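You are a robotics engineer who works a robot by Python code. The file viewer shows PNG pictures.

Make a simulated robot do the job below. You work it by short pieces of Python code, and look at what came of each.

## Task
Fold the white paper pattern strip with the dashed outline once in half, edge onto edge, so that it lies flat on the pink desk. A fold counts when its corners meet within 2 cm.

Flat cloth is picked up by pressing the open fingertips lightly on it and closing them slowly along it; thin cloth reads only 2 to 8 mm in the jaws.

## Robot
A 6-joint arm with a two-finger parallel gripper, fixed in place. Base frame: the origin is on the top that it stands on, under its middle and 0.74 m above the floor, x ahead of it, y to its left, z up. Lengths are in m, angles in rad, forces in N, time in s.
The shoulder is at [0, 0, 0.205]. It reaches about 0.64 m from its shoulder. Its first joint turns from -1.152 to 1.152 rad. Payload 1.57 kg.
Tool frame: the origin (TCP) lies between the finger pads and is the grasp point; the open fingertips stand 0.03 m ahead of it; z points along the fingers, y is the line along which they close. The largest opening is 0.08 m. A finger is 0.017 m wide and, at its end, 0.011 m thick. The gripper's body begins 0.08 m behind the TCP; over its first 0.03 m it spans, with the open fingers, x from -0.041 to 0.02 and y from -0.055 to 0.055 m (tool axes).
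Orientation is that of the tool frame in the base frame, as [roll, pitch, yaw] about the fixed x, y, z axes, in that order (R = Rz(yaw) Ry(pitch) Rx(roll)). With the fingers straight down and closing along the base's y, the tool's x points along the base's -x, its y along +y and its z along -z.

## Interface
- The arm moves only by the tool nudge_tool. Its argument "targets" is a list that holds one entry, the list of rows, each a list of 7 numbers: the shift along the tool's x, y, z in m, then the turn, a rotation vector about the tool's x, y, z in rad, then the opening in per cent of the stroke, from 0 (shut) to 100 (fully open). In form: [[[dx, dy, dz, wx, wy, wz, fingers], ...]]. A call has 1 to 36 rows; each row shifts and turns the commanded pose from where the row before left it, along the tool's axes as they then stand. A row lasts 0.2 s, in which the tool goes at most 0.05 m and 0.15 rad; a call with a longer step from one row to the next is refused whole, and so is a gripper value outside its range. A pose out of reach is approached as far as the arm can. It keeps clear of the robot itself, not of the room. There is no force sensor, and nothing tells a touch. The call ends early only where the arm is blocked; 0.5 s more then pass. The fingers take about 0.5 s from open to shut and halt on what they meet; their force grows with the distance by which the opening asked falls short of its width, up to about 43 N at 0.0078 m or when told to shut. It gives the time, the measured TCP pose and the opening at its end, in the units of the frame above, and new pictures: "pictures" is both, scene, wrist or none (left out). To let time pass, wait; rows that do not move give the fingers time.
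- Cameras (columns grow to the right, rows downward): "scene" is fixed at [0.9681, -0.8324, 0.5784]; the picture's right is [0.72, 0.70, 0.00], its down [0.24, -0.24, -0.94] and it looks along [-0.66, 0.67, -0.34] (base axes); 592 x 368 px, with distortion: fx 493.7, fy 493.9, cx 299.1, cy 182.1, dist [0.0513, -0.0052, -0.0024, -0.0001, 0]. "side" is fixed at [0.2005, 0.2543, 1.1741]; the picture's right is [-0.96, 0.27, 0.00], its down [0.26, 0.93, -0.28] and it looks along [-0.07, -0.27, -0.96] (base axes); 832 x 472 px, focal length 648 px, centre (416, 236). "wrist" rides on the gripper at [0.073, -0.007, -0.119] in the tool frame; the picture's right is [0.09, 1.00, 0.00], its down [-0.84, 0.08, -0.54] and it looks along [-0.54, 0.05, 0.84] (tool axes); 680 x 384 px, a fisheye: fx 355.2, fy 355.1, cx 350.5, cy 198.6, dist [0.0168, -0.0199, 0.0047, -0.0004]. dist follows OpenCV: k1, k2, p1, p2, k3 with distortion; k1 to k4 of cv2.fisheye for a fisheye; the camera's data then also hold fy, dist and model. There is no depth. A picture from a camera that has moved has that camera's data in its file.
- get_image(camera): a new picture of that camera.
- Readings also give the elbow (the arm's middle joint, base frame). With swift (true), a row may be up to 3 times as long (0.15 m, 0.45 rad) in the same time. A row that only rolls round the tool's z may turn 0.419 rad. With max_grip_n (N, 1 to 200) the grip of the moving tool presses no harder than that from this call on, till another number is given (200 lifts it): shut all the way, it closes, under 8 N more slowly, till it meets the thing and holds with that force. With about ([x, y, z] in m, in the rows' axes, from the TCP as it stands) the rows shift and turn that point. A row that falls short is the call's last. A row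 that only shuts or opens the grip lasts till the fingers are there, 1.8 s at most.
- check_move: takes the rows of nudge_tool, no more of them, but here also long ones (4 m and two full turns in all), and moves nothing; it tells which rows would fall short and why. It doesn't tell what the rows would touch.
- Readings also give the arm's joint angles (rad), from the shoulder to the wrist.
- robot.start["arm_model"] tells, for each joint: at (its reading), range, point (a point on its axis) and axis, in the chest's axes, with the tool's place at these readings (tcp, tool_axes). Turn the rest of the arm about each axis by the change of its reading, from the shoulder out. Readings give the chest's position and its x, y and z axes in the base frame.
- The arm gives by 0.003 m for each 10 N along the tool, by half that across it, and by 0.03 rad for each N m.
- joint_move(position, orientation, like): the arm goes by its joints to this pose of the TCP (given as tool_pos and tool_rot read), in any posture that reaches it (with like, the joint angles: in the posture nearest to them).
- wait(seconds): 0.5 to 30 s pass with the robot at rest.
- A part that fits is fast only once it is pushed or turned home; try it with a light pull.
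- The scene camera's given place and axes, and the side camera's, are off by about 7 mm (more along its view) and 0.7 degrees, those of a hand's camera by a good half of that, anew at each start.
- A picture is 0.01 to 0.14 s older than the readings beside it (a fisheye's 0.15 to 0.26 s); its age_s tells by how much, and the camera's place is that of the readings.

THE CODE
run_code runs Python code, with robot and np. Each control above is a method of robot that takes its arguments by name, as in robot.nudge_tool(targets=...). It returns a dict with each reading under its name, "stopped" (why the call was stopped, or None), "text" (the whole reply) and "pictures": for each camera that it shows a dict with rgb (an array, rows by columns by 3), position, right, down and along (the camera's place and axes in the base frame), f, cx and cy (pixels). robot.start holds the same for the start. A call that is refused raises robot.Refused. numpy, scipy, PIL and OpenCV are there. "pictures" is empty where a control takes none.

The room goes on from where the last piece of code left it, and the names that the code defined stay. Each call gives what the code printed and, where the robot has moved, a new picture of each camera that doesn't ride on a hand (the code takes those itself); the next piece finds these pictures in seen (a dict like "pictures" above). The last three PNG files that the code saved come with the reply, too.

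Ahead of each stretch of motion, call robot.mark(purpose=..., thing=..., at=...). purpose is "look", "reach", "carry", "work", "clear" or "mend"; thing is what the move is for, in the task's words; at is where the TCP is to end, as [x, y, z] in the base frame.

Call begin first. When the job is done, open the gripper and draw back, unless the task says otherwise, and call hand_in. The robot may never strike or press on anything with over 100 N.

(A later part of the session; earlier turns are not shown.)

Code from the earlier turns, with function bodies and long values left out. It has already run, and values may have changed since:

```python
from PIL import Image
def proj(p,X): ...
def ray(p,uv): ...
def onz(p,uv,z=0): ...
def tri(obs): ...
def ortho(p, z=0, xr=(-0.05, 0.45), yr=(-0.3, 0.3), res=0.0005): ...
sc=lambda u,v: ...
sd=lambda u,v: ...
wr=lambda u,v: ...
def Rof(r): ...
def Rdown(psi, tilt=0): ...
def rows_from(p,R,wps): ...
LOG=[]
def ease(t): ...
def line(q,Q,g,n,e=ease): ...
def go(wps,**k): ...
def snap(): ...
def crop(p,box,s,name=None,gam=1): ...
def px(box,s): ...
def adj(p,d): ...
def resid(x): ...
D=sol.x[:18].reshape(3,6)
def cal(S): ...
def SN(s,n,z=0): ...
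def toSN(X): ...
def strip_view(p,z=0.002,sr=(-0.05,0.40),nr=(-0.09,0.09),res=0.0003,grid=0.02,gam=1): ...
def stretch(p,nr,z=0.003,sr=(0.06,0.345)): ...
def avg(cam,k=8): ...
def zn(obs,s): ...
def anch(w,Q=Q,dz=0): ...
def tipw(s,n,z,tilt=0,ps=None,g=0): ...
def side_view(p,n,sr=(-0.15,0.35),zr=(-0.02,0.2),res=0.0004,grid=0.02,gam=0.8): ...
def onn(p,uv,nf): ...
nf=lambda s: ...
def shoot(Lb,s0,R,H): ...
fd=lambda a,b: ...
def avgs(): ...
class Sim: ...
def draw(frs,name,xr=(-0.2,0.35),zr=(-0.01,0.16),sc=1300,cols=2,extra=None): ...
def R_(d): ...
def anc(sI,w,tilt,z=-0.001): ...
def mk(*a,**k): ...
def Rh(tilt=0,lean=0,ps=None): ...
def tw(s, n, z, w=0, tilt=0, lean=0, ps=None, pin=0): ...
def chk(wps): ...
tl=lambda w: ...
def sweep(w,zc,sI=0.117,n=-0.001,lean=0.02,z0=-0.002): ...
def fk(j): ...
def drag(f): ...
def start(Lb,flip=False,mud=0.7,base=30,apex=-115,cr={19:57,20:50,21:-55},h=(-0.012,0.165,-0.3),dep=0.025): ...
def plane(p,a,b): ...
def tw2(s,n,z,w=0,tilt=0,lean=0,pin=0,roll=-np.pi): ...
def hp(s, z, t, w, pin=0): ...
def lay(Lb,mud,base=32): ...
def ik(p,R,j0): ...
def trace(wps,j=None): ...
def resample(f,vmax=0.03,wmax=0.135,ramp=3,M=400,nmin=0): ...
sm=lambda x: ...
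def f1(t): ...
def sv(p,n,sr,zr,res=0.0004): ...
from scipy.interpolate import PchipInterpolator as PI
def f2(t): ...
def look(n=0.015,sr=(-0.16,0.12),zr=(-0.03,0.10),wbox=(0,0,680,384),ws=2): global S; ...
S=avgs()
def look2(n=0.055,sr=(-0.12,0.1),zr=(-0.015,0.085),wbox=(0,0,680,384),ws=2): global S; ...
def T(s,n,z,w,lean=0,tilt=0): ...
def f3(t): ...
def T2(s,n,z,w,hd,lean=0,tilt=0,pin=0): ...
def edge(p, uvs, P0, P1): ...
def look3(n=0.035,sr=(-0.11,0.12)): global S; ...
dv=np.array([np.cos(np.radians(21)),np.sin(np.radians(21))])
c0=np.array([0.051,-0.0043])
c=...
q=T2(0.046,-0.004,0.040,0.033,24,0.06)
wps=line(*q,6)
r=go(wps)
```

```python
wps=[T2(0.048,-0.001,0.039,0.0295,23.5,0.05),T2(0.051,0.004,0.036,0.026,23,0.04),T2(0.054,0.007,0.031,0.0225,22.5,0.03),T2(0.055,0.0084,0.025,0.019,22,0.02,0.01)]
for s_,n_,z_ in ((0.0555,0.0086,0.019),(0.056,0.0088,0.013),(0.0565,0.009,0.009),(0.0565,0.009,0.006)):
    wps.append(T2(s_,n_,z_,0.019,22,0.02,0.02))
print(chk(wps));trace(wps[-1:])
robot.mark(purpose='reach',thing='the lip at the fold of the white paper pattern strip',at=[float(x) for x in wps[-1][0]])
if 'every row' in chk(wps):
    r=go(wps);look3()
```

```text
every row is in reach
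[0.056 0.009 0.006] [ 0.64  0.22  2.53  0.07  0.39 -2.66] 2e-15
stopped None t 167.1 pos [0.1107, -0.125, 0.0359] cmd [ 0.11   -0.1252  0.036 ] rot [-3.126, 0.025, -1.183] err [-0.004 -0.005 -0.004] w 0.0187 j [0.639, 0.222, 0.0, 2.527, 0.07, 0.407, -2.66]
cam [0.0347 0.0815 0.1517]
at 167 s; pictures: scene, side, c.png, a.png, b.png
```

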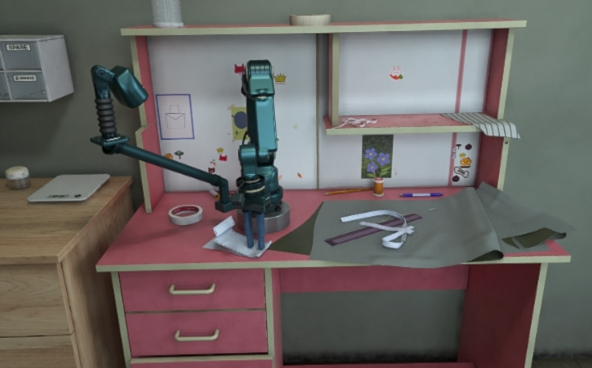

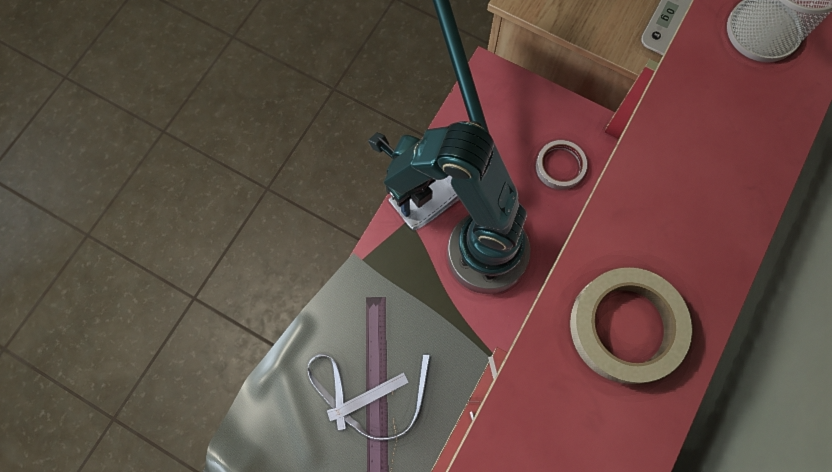

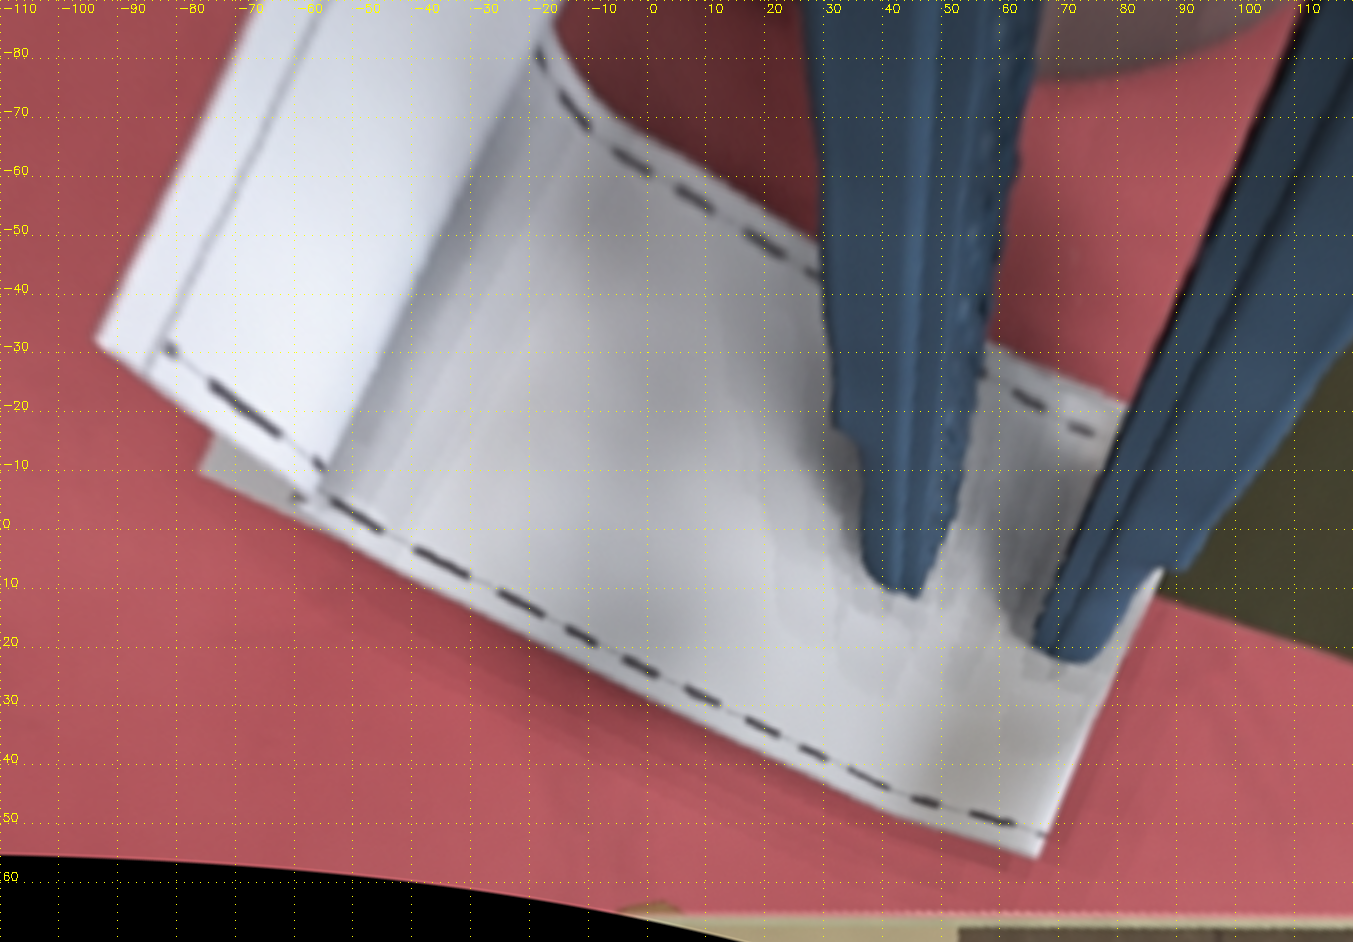

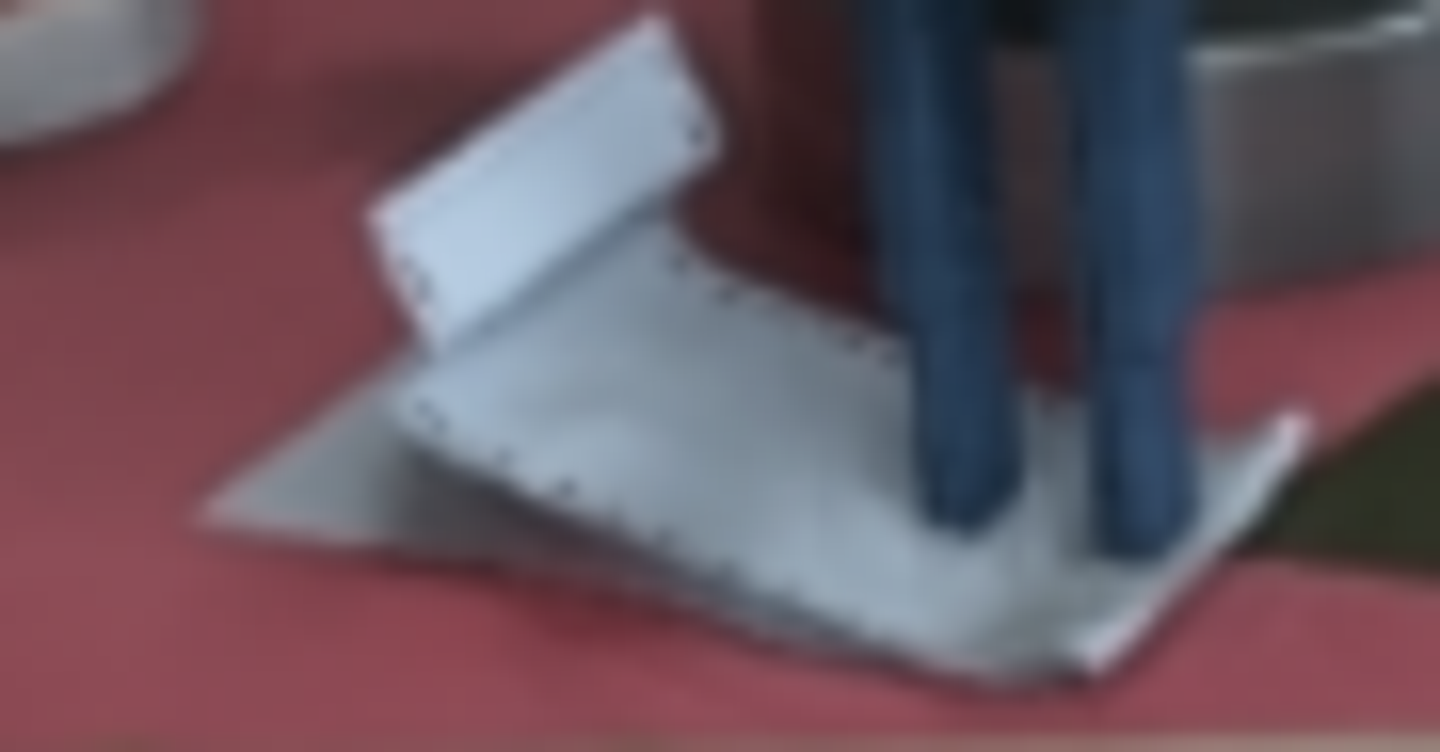

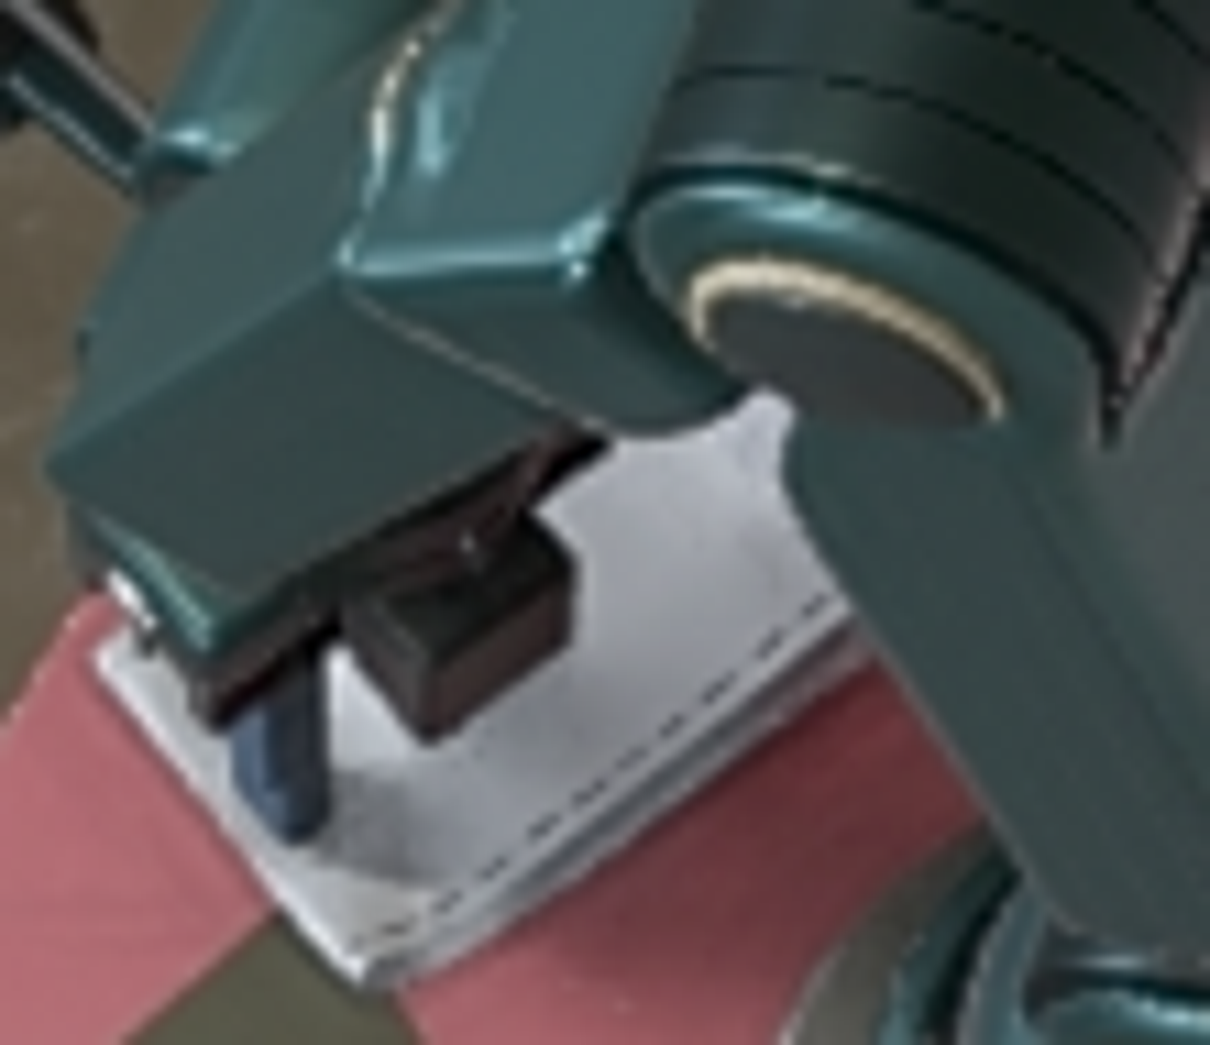

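```python
K=np.array([(0.0565,0.009,0.006,22,0.02),(0.051,0.015,0.0035,21,0.015),(0.045,0.023,0.0013,17,0.01),(0.035,0.044,0.0013,-2,0),(0.028,0.061,0.0013,-24,0),(0.025,0.0685,0.0013,-43.5,0)])
pf=PI([0,0.5,1,2,3,4],K)
wps=resample(lambda t:(lambda k:T2(*k[:3],0.019,k[3],k[4],0.025))(pf(4*t)),vmax=0.007,wmax=0.085,ramp=2);print(len(wps),chk(wps));trace(wps[3::5]+wps[-1:])
bend=[T2(0.025,0.060,0.001,0.019,-43.5,0,t_,-1) for t_ in (0,-0.3,-0.6,-0.95)];trace(bend);print(chk(wps+bend))
robot.mark(purpose='carry',thing='slide the white paper pattern strip to the desk edge, to unbend its lip',at=[float(x) for x in wps[-1][0]])
def look4(sr=(-0.07,0.11),nr=(-0.10,0.12)):
    global S
    S={'scene':adj(avg('scene',8),D[0]),'side':adj(avg('side',3),D[1]),'wrist':adj(avg('wrist',2),D[2])}
    b=strip_view(S['wrist'],0.002,sr=sr,nr=nr,res=0.0002,grid=0.01);Image.fromarray(b).save('c.png')
    crop(S['scene'],(200,212,290,282),14,'a.png',1.1);crop(S['wrist'],(0,0,680,384),2,'b.png')
    print('cam',toSN(S['wrist']['position']).round(4))
if 'every row' in chk(wps+bend):
    r=go(wps);look4()
```

```text
18 every row is in reach
[0.044 0.024 0.001] [ 0.72  0.28  2.47  0.07  0.38 -2.64] 7e-10
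[0.033 0.048 0.001] [ 0.77  0.34  2.36  0.04  0.42 -2.26] 3e-09
[0.027 0.064 0.001] [ 0.79  0.38  2.28  0.02  0.45 -1.85] 1e-10
[0.025 0.069 0.001] [ 0.79  0.4   2.26  0.    0.46 -1.6 ] 7e-14
[0.025 0.069 0.001] [ 0.79  0.42  2.22  0.    0.5  -1.6 ] 4e-11
[ 0.025  0.069 -0.002] [ 0.78  0.67  1.8  -0.01  0.97 -1.59] 2e-14
[ 0.025  0.068 -0.004] [ 0.78  0.99  1.31 -0.01  1.44 -1.58] 5e-14
[ 0.025  0.066 -0.007] [ 0.77  1.63  0.23 -0.02  2.23 -1.59] 8e-03
would fall short: row 22 (row 22: joint 5 at its end (1 is at the shoulder); short by 0.003 m and 0.052 rad; no clear posture reaches the last pose from here; it does with the tool turned by [-0.175, -0.192, 0.0] rad about the base axes)
at 167 s; pictures: scene, side
```

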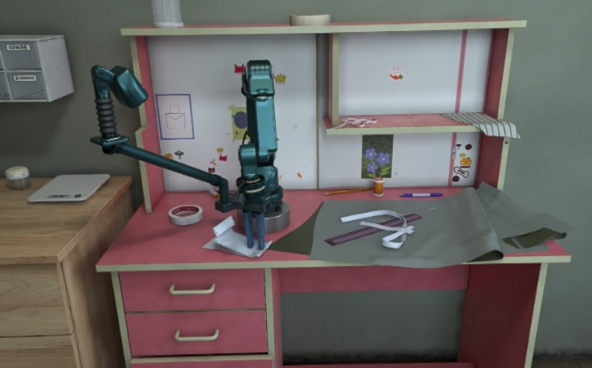

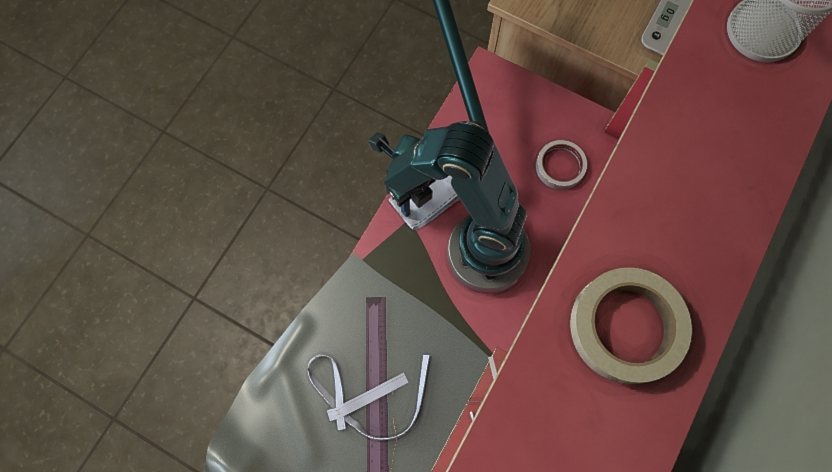

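```python
bend=[T2(0.025,0.060,0.001,0.019,-43.5,0,t_,-1) for t_ in (0,-0.3,-0.6,-0.8)];trace(bend[-1:],ik(*bend[2][:2],np.array([0.78,0.99,0,1.31,0,1.44,-1.58]))[0]);print(chk(wps+bend))
if 'every row' in chk(wps+bend):
    r=go(wps);look4()
```

```text
[ 0.025  0.067 -0.006] [ 0.78  1.27  0.88 -0.01  1.79 -1.58] 8e-12
every row is in reach
stopped None t 171.0 pos [0.1291, -0.1867, 0.0324] cmd [ 0.1296 -0.1882  0.0313] rot [-3.125, 0.003, -2.324] err [-0.008 -0.003 -0.006] w 0.0187 j [0.792, 0.394, 0.0, 2.255, 0.007, 0.475, -1.616]
cam [-0.0466  0.077   0.1485]
at 171 s; pictures: scene, side, c.png, a.png, b.png
```

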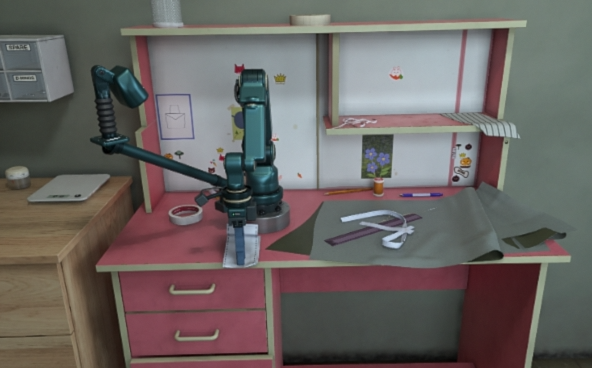

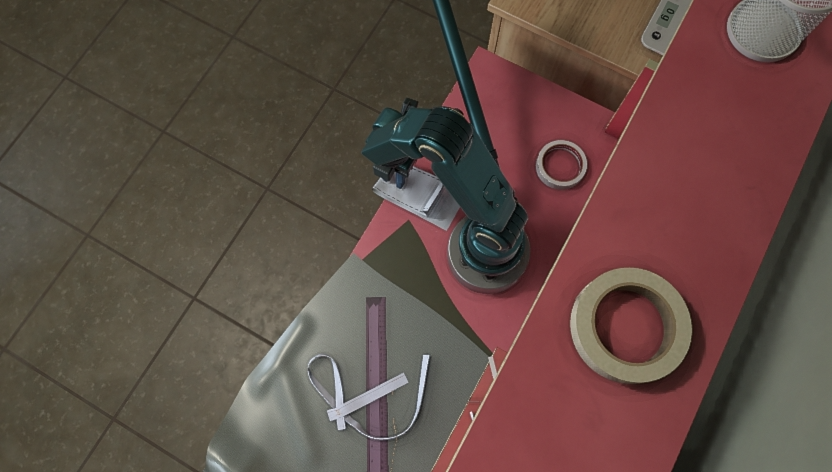

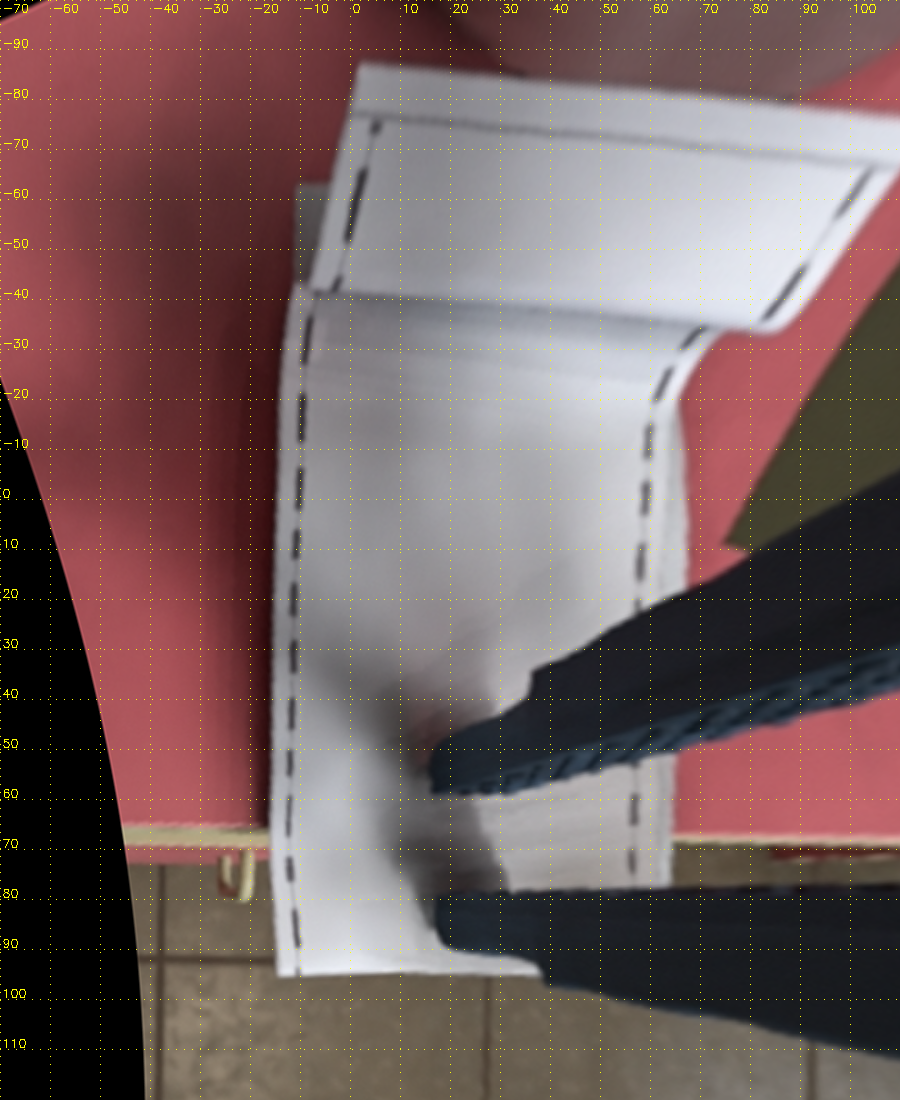

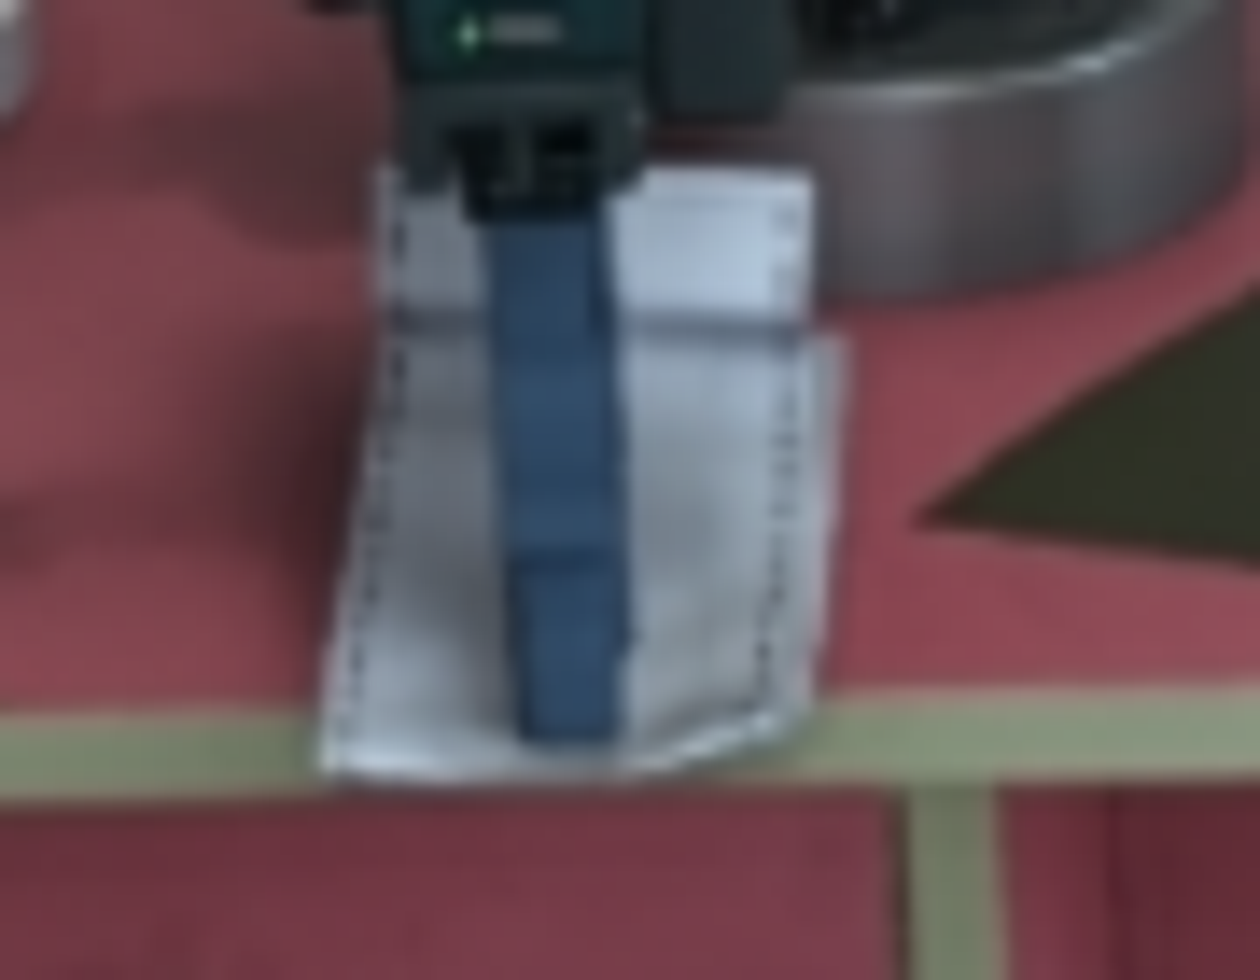

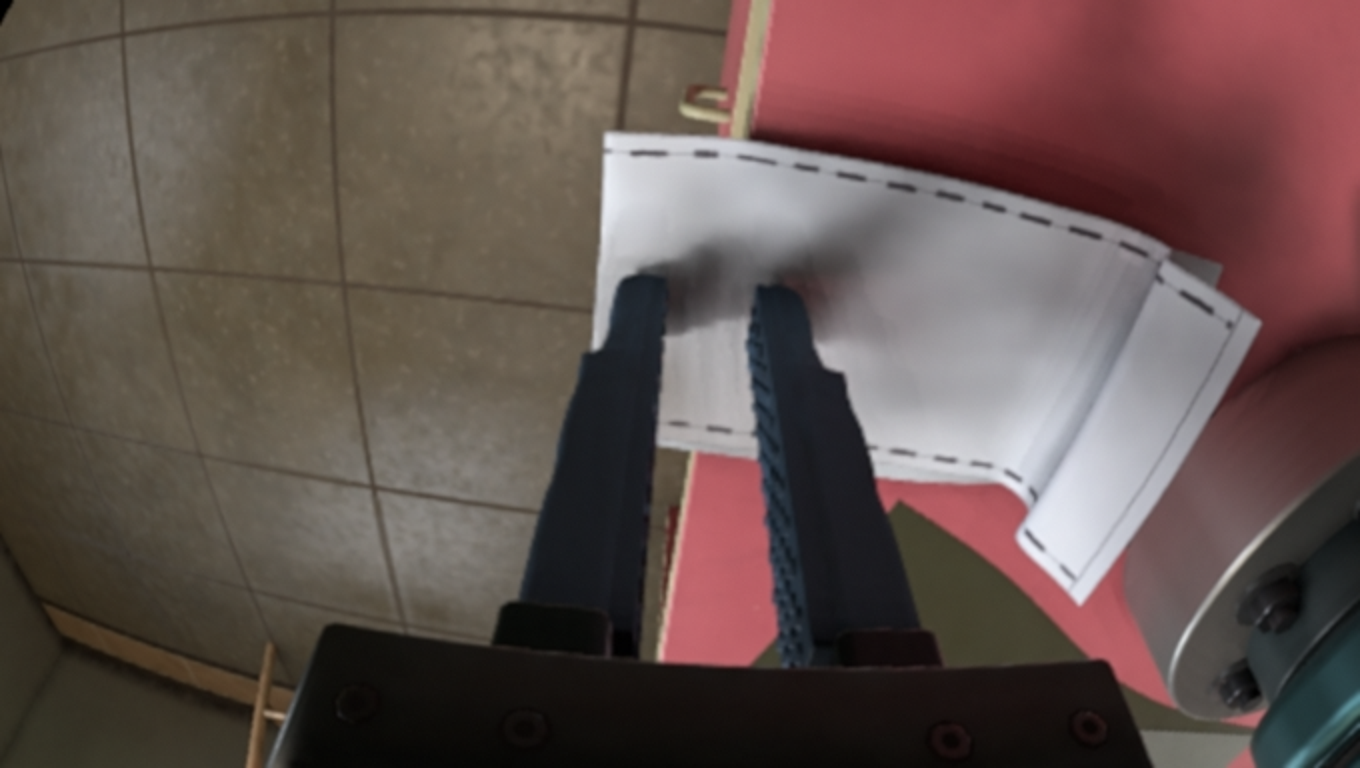

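```python
N_=15;wps=[]
for i in range(1,N_+1):
    x=i/N_;e=0.5*(x+sm(x))
    wps.append(T2(0.025,0.059+0.0025*min(1,i/2),0.0009,0.019 if x<0.7 else 0.0155,-43.5,0,0.025-0.825*e,-1))
wps.append(wps[-1])
print(chk(wps))
robot.mark(purpose='work',thing='unbend the lip of the white paper pattern strip over the desk edge',at=[float(x) for x in wps[-1][0]])
r=go(wps)
Rm=Rof(r);print('I edge',toSN(np.array(r['tool_pos'])+Rm@np.array([0,r['width']/2,0.03])).round(4),'O edge',toSN(np.array(r['tool_pos'])+Rm@np.array([0,-r['width']/2,0.03])).round(4))
look4()
```

```text
every row is in reach
stopped None t 174.6 pos [0.1446, -0.2018, 0.0188] cmd [ 0.1447 -0.2023  0.0162] rot [2.338, 0.001, -2.325] err [-0.004  0.003 -0.004] w 0.015 j [0.773, 1.269, 0.0, 0.869, -0.014, 1.808, -1.588]
I edge [0.0251 0.0612 0.0034] O edge [ 0.0255  0.0716 -0.0074]
cam [-0.0425  0.1817  0.0921]
at 175 s; pictures: scene, side, c.png, a.png, b.png
```

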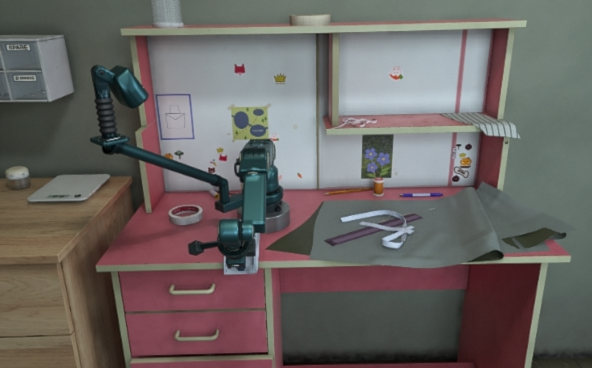

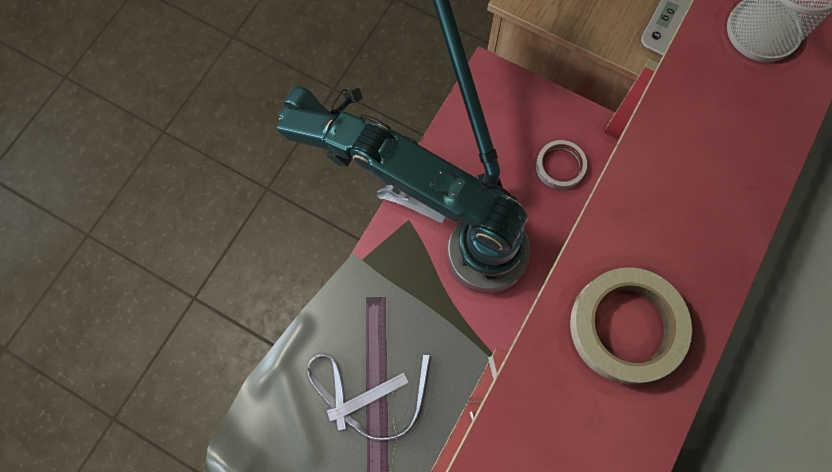

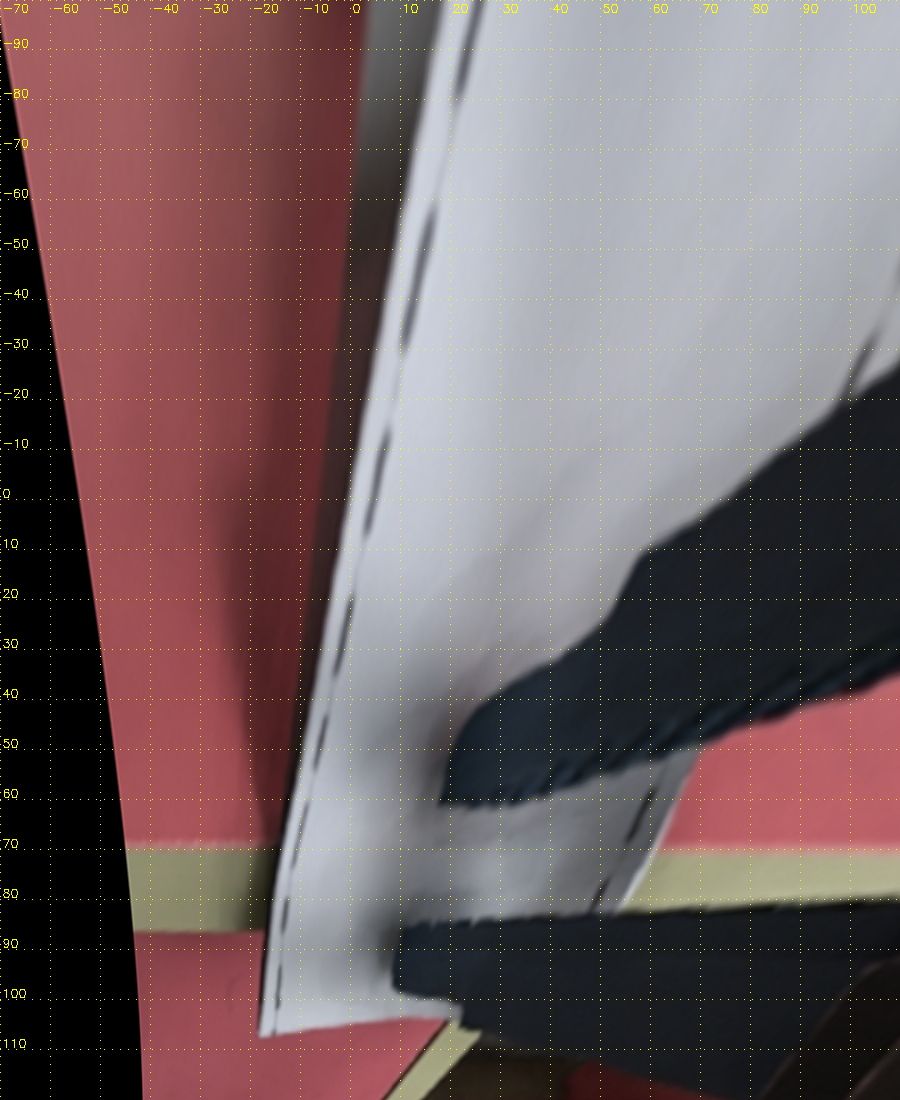

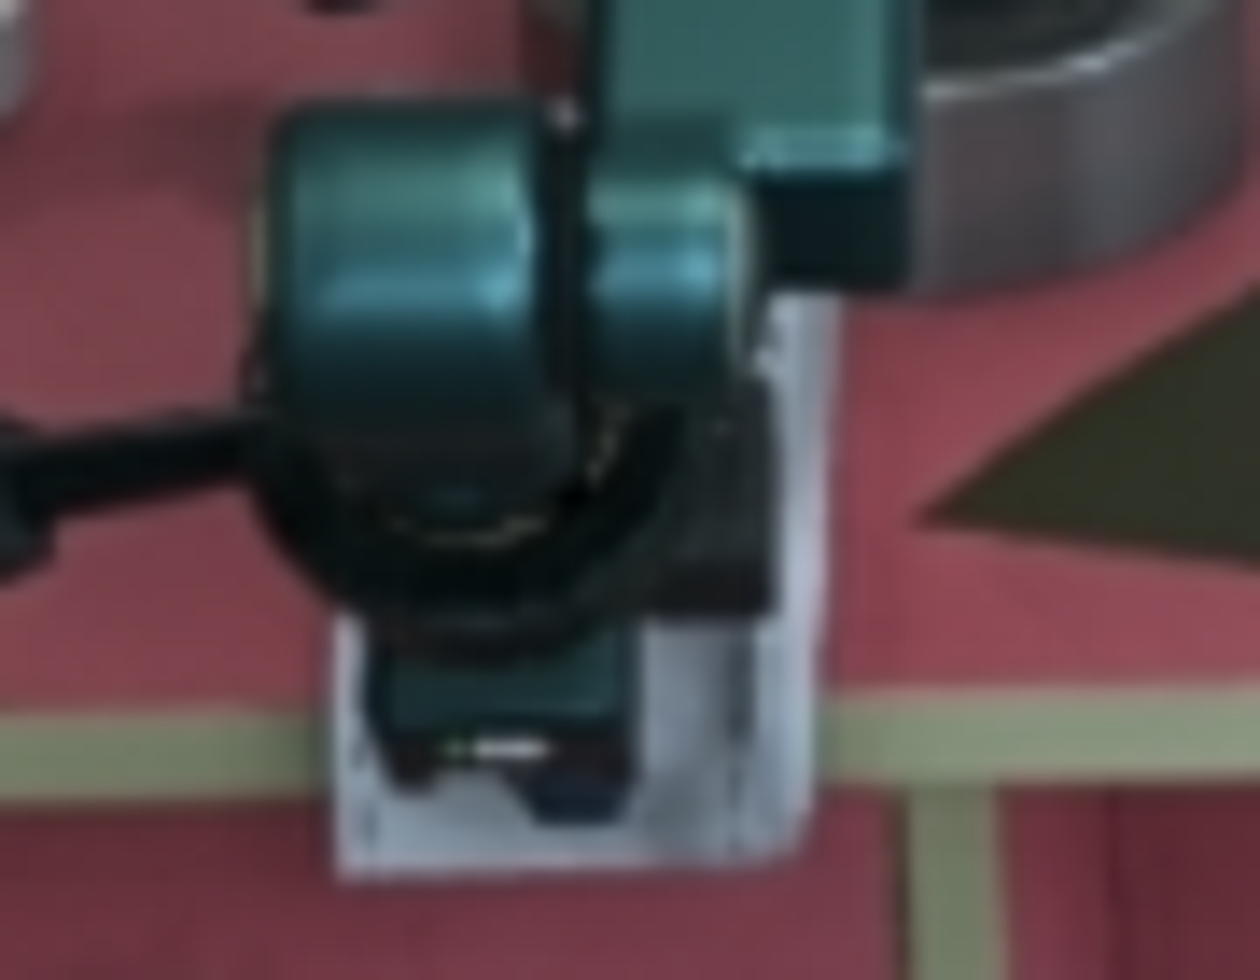

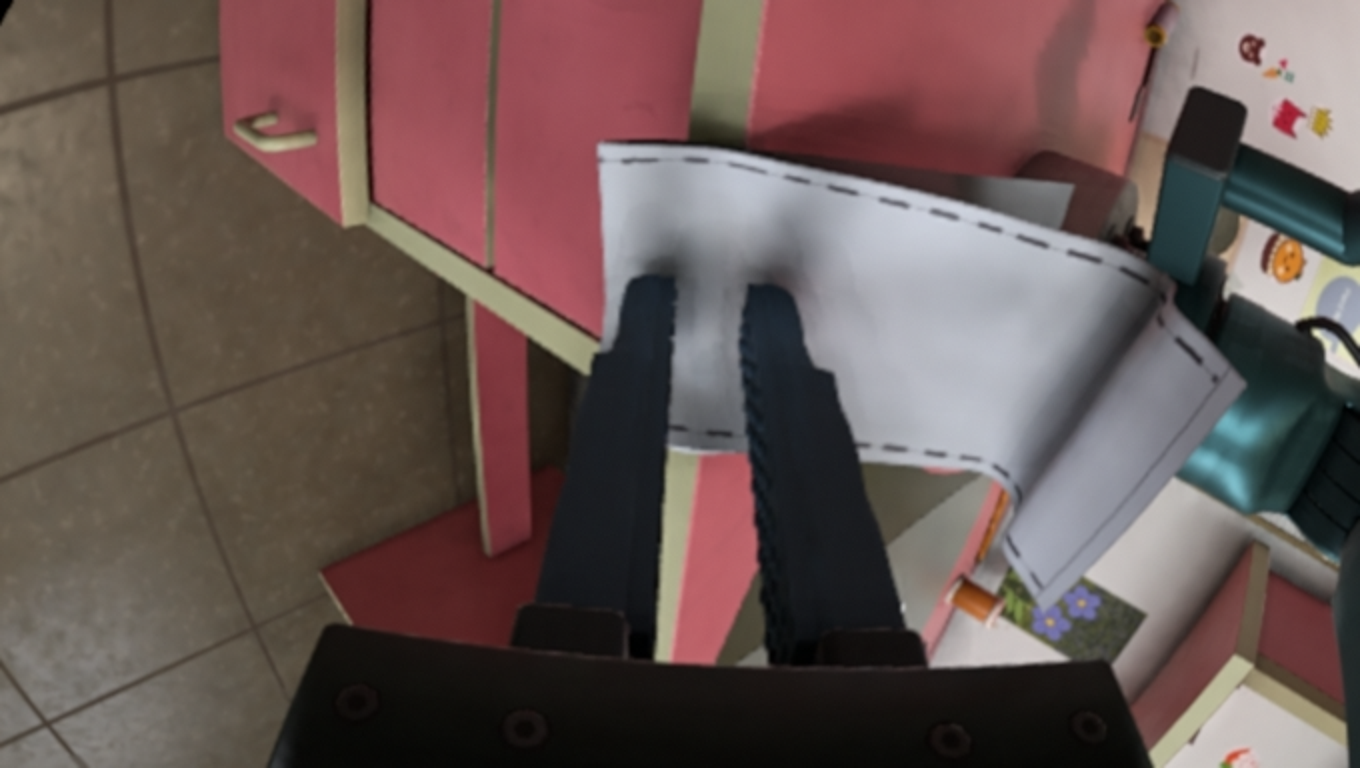

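```python
wps=[]
for i in range(1,9):
    x=i/8;w_=0.0155+0.0145*((i+1)//2)/4
    p,Q,_=T2(0.025,0.0615-0.0112*x,0.0009+0.0003*x,0.0155+0.0145*x,-43.5,0,-0.80+0.03*x,-1);wps.append((p,Q,w_/0.08*100))
wps.append(wps[-1])
print(chk(wps))
robot.mark(purpose='work',thing='unbend the lip of the white paper pattern strip over the desk edge',at=[float(x) for x in wps[-1][0]])
def edges(r):
    Rm=Rof(r);print('I edge',toSN(np.array(r['tool_pos'])+Rm@np.array([0,r['width']/2,0.03])).round(4),'O edge',toSN(np.array(r['tool_pos'])+Rm@np.array([0,-r['width']/2,0.03])).round(4))
r=go(wps);edges(r);look4()
```

```text
every row is in reach
stopped None t 176.5 pos [0.1409, -0.1982, 0.0147] cmd [ 0.1402 -0.1976  0.0123] rot [2.361, 0.001, -2.324] err [-0.011  0.003 -0.005] w 0.0293 j [0.773, 1.213, 0.0, 1.0, -0.014, 1.709, -1.587]
I edge [0.0249 0.0513 0.0037] O edge [ 0.0256  0.0721 -0.0169]
cam [-0.0424  0.1727  0.0909]
at 177 s; pictures: scene, side, c.png, a.png, b.png
```

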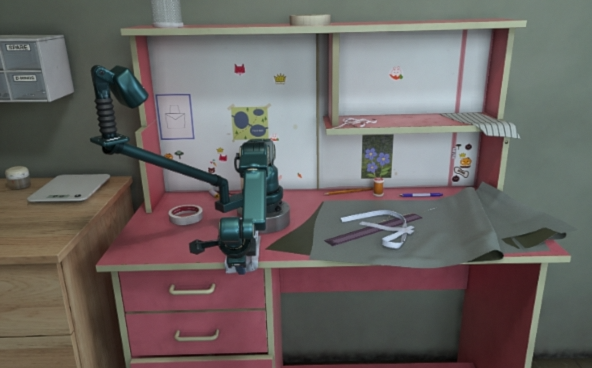

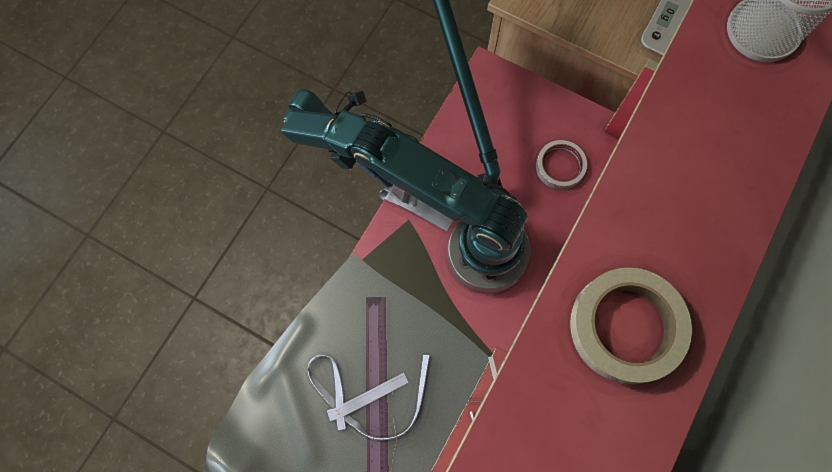

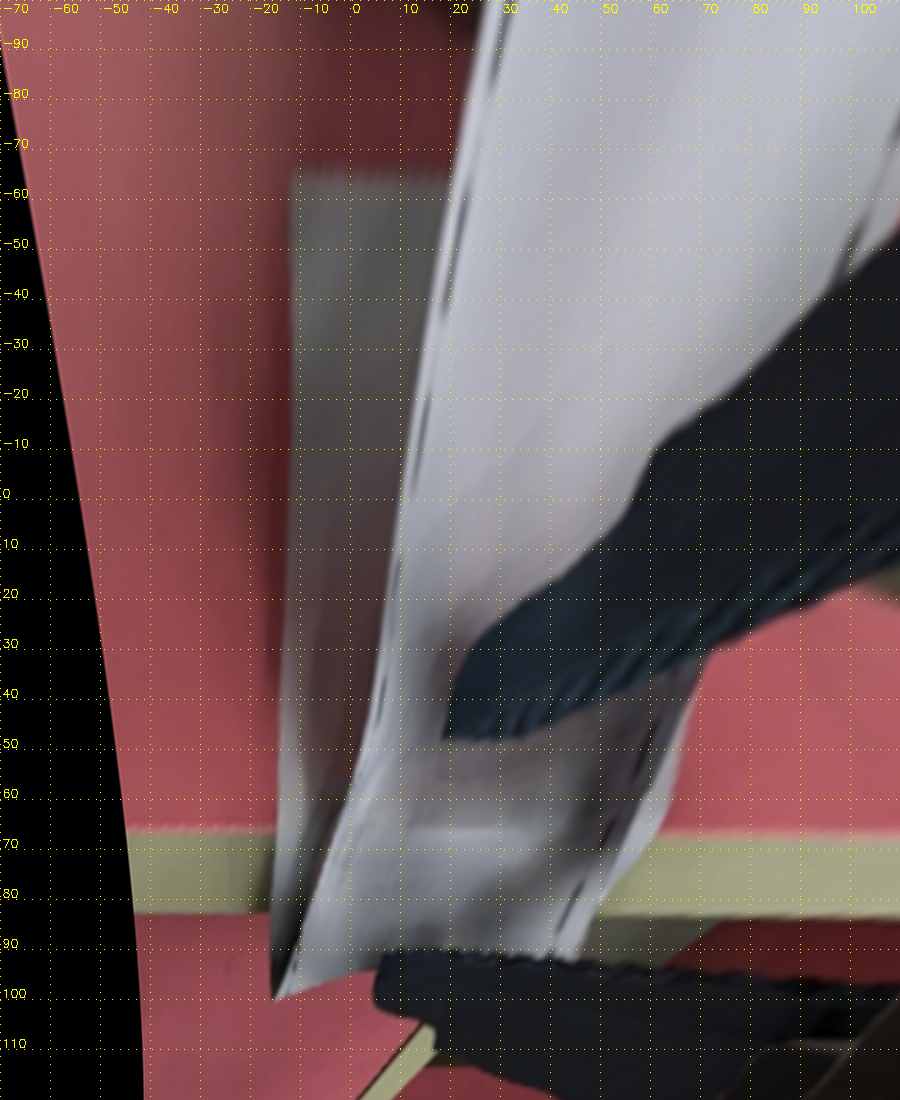

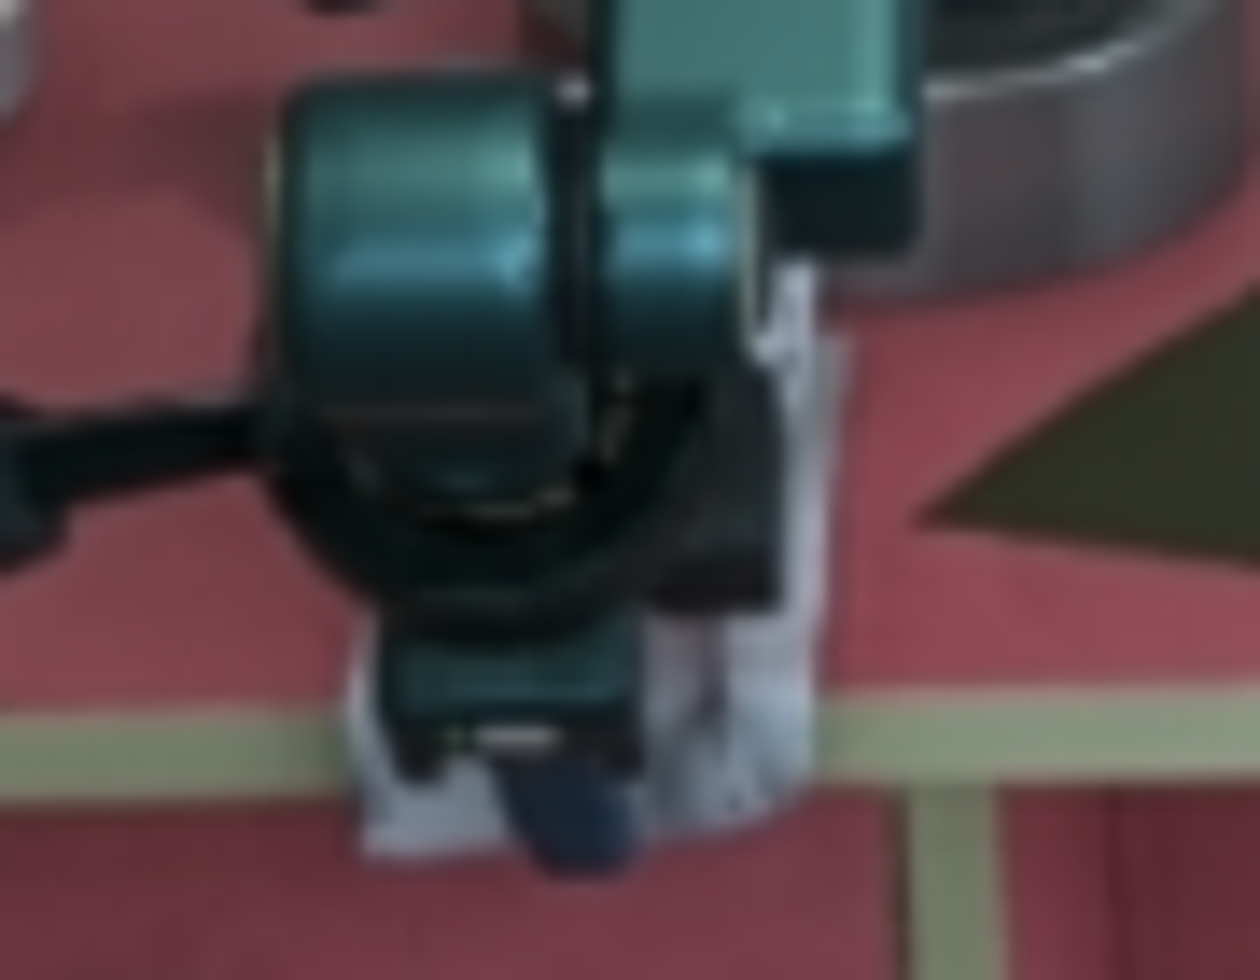

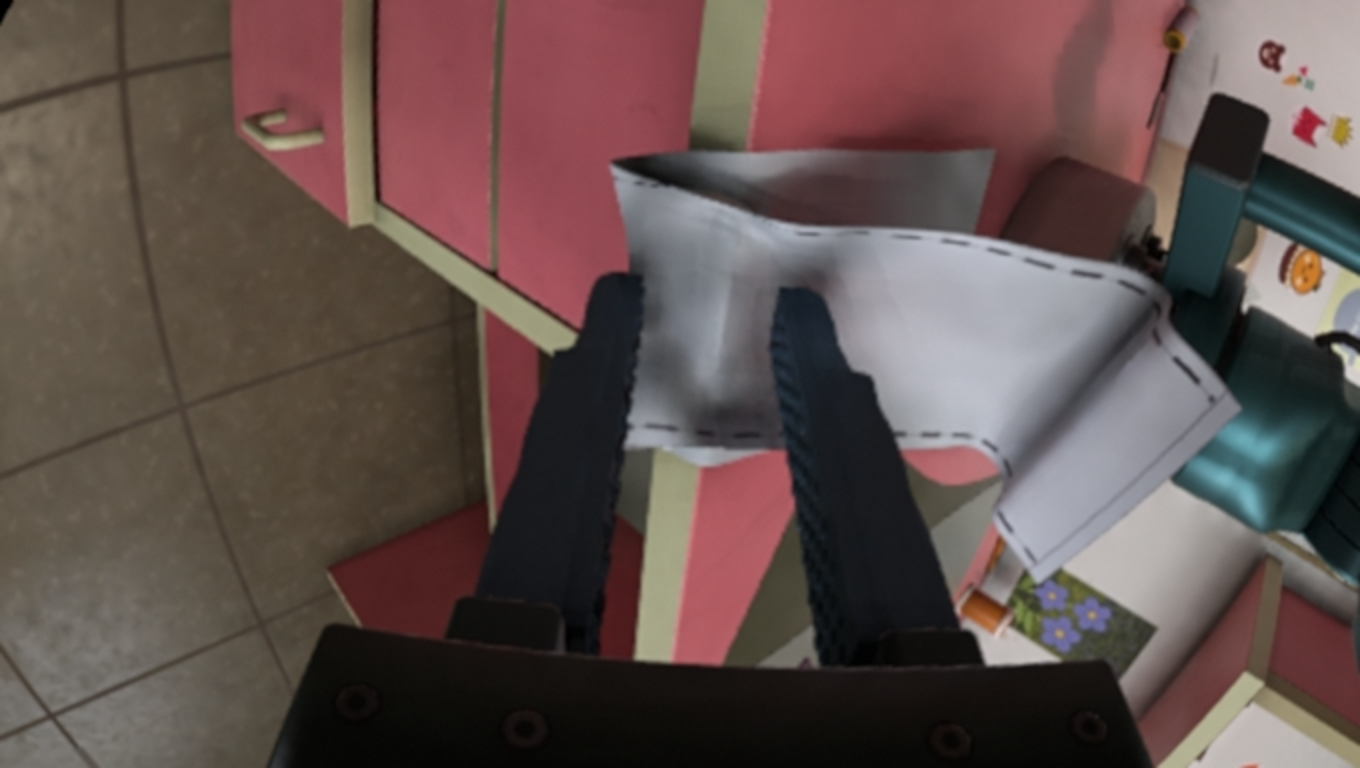

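```python
N_=11;wps=[]
for i in range(1,N_+1):
    x=i/N_;e=0.5*(x+sm(x))
    wps.append(T2(0.025,0.0503,0.0015+0.002*sm((x-0.5)*2),0.030,-43.5,0,-0.77*(1-e),-1))
for z_ in (0.009,0.017,0.026,0.033,0.036): wps.append(T2(0.025,0.0503,z_,0.030,-43.5,0,0,-1))
print(chk(wps))
robot.mark(purpose='clear',thing='the lip of the white paper pattern strip',at=[float(x) for x in wps[-1][0]])
r=go(wps);look4();crop(S['side'],(355,145,475,245),11,'b.png',0.8)
```

```text
every row is in reach
stopped None t 180.1 pos [0.1273, -0.1864, 0.0656] cmd [ 0.1282 -0.1862  0.066 ] rot [3.135, -0.001, -2.327] err [-0.007  0.001 -0.003] w 0.0294 j [0.785, 0.276, 0.0, 2.196, -0.003, 0.675, -1.597]
cam [-0.0447  0.0774  0.1834]
at 180 s; pictures: scene, side, c.png, a.png, b.png
```

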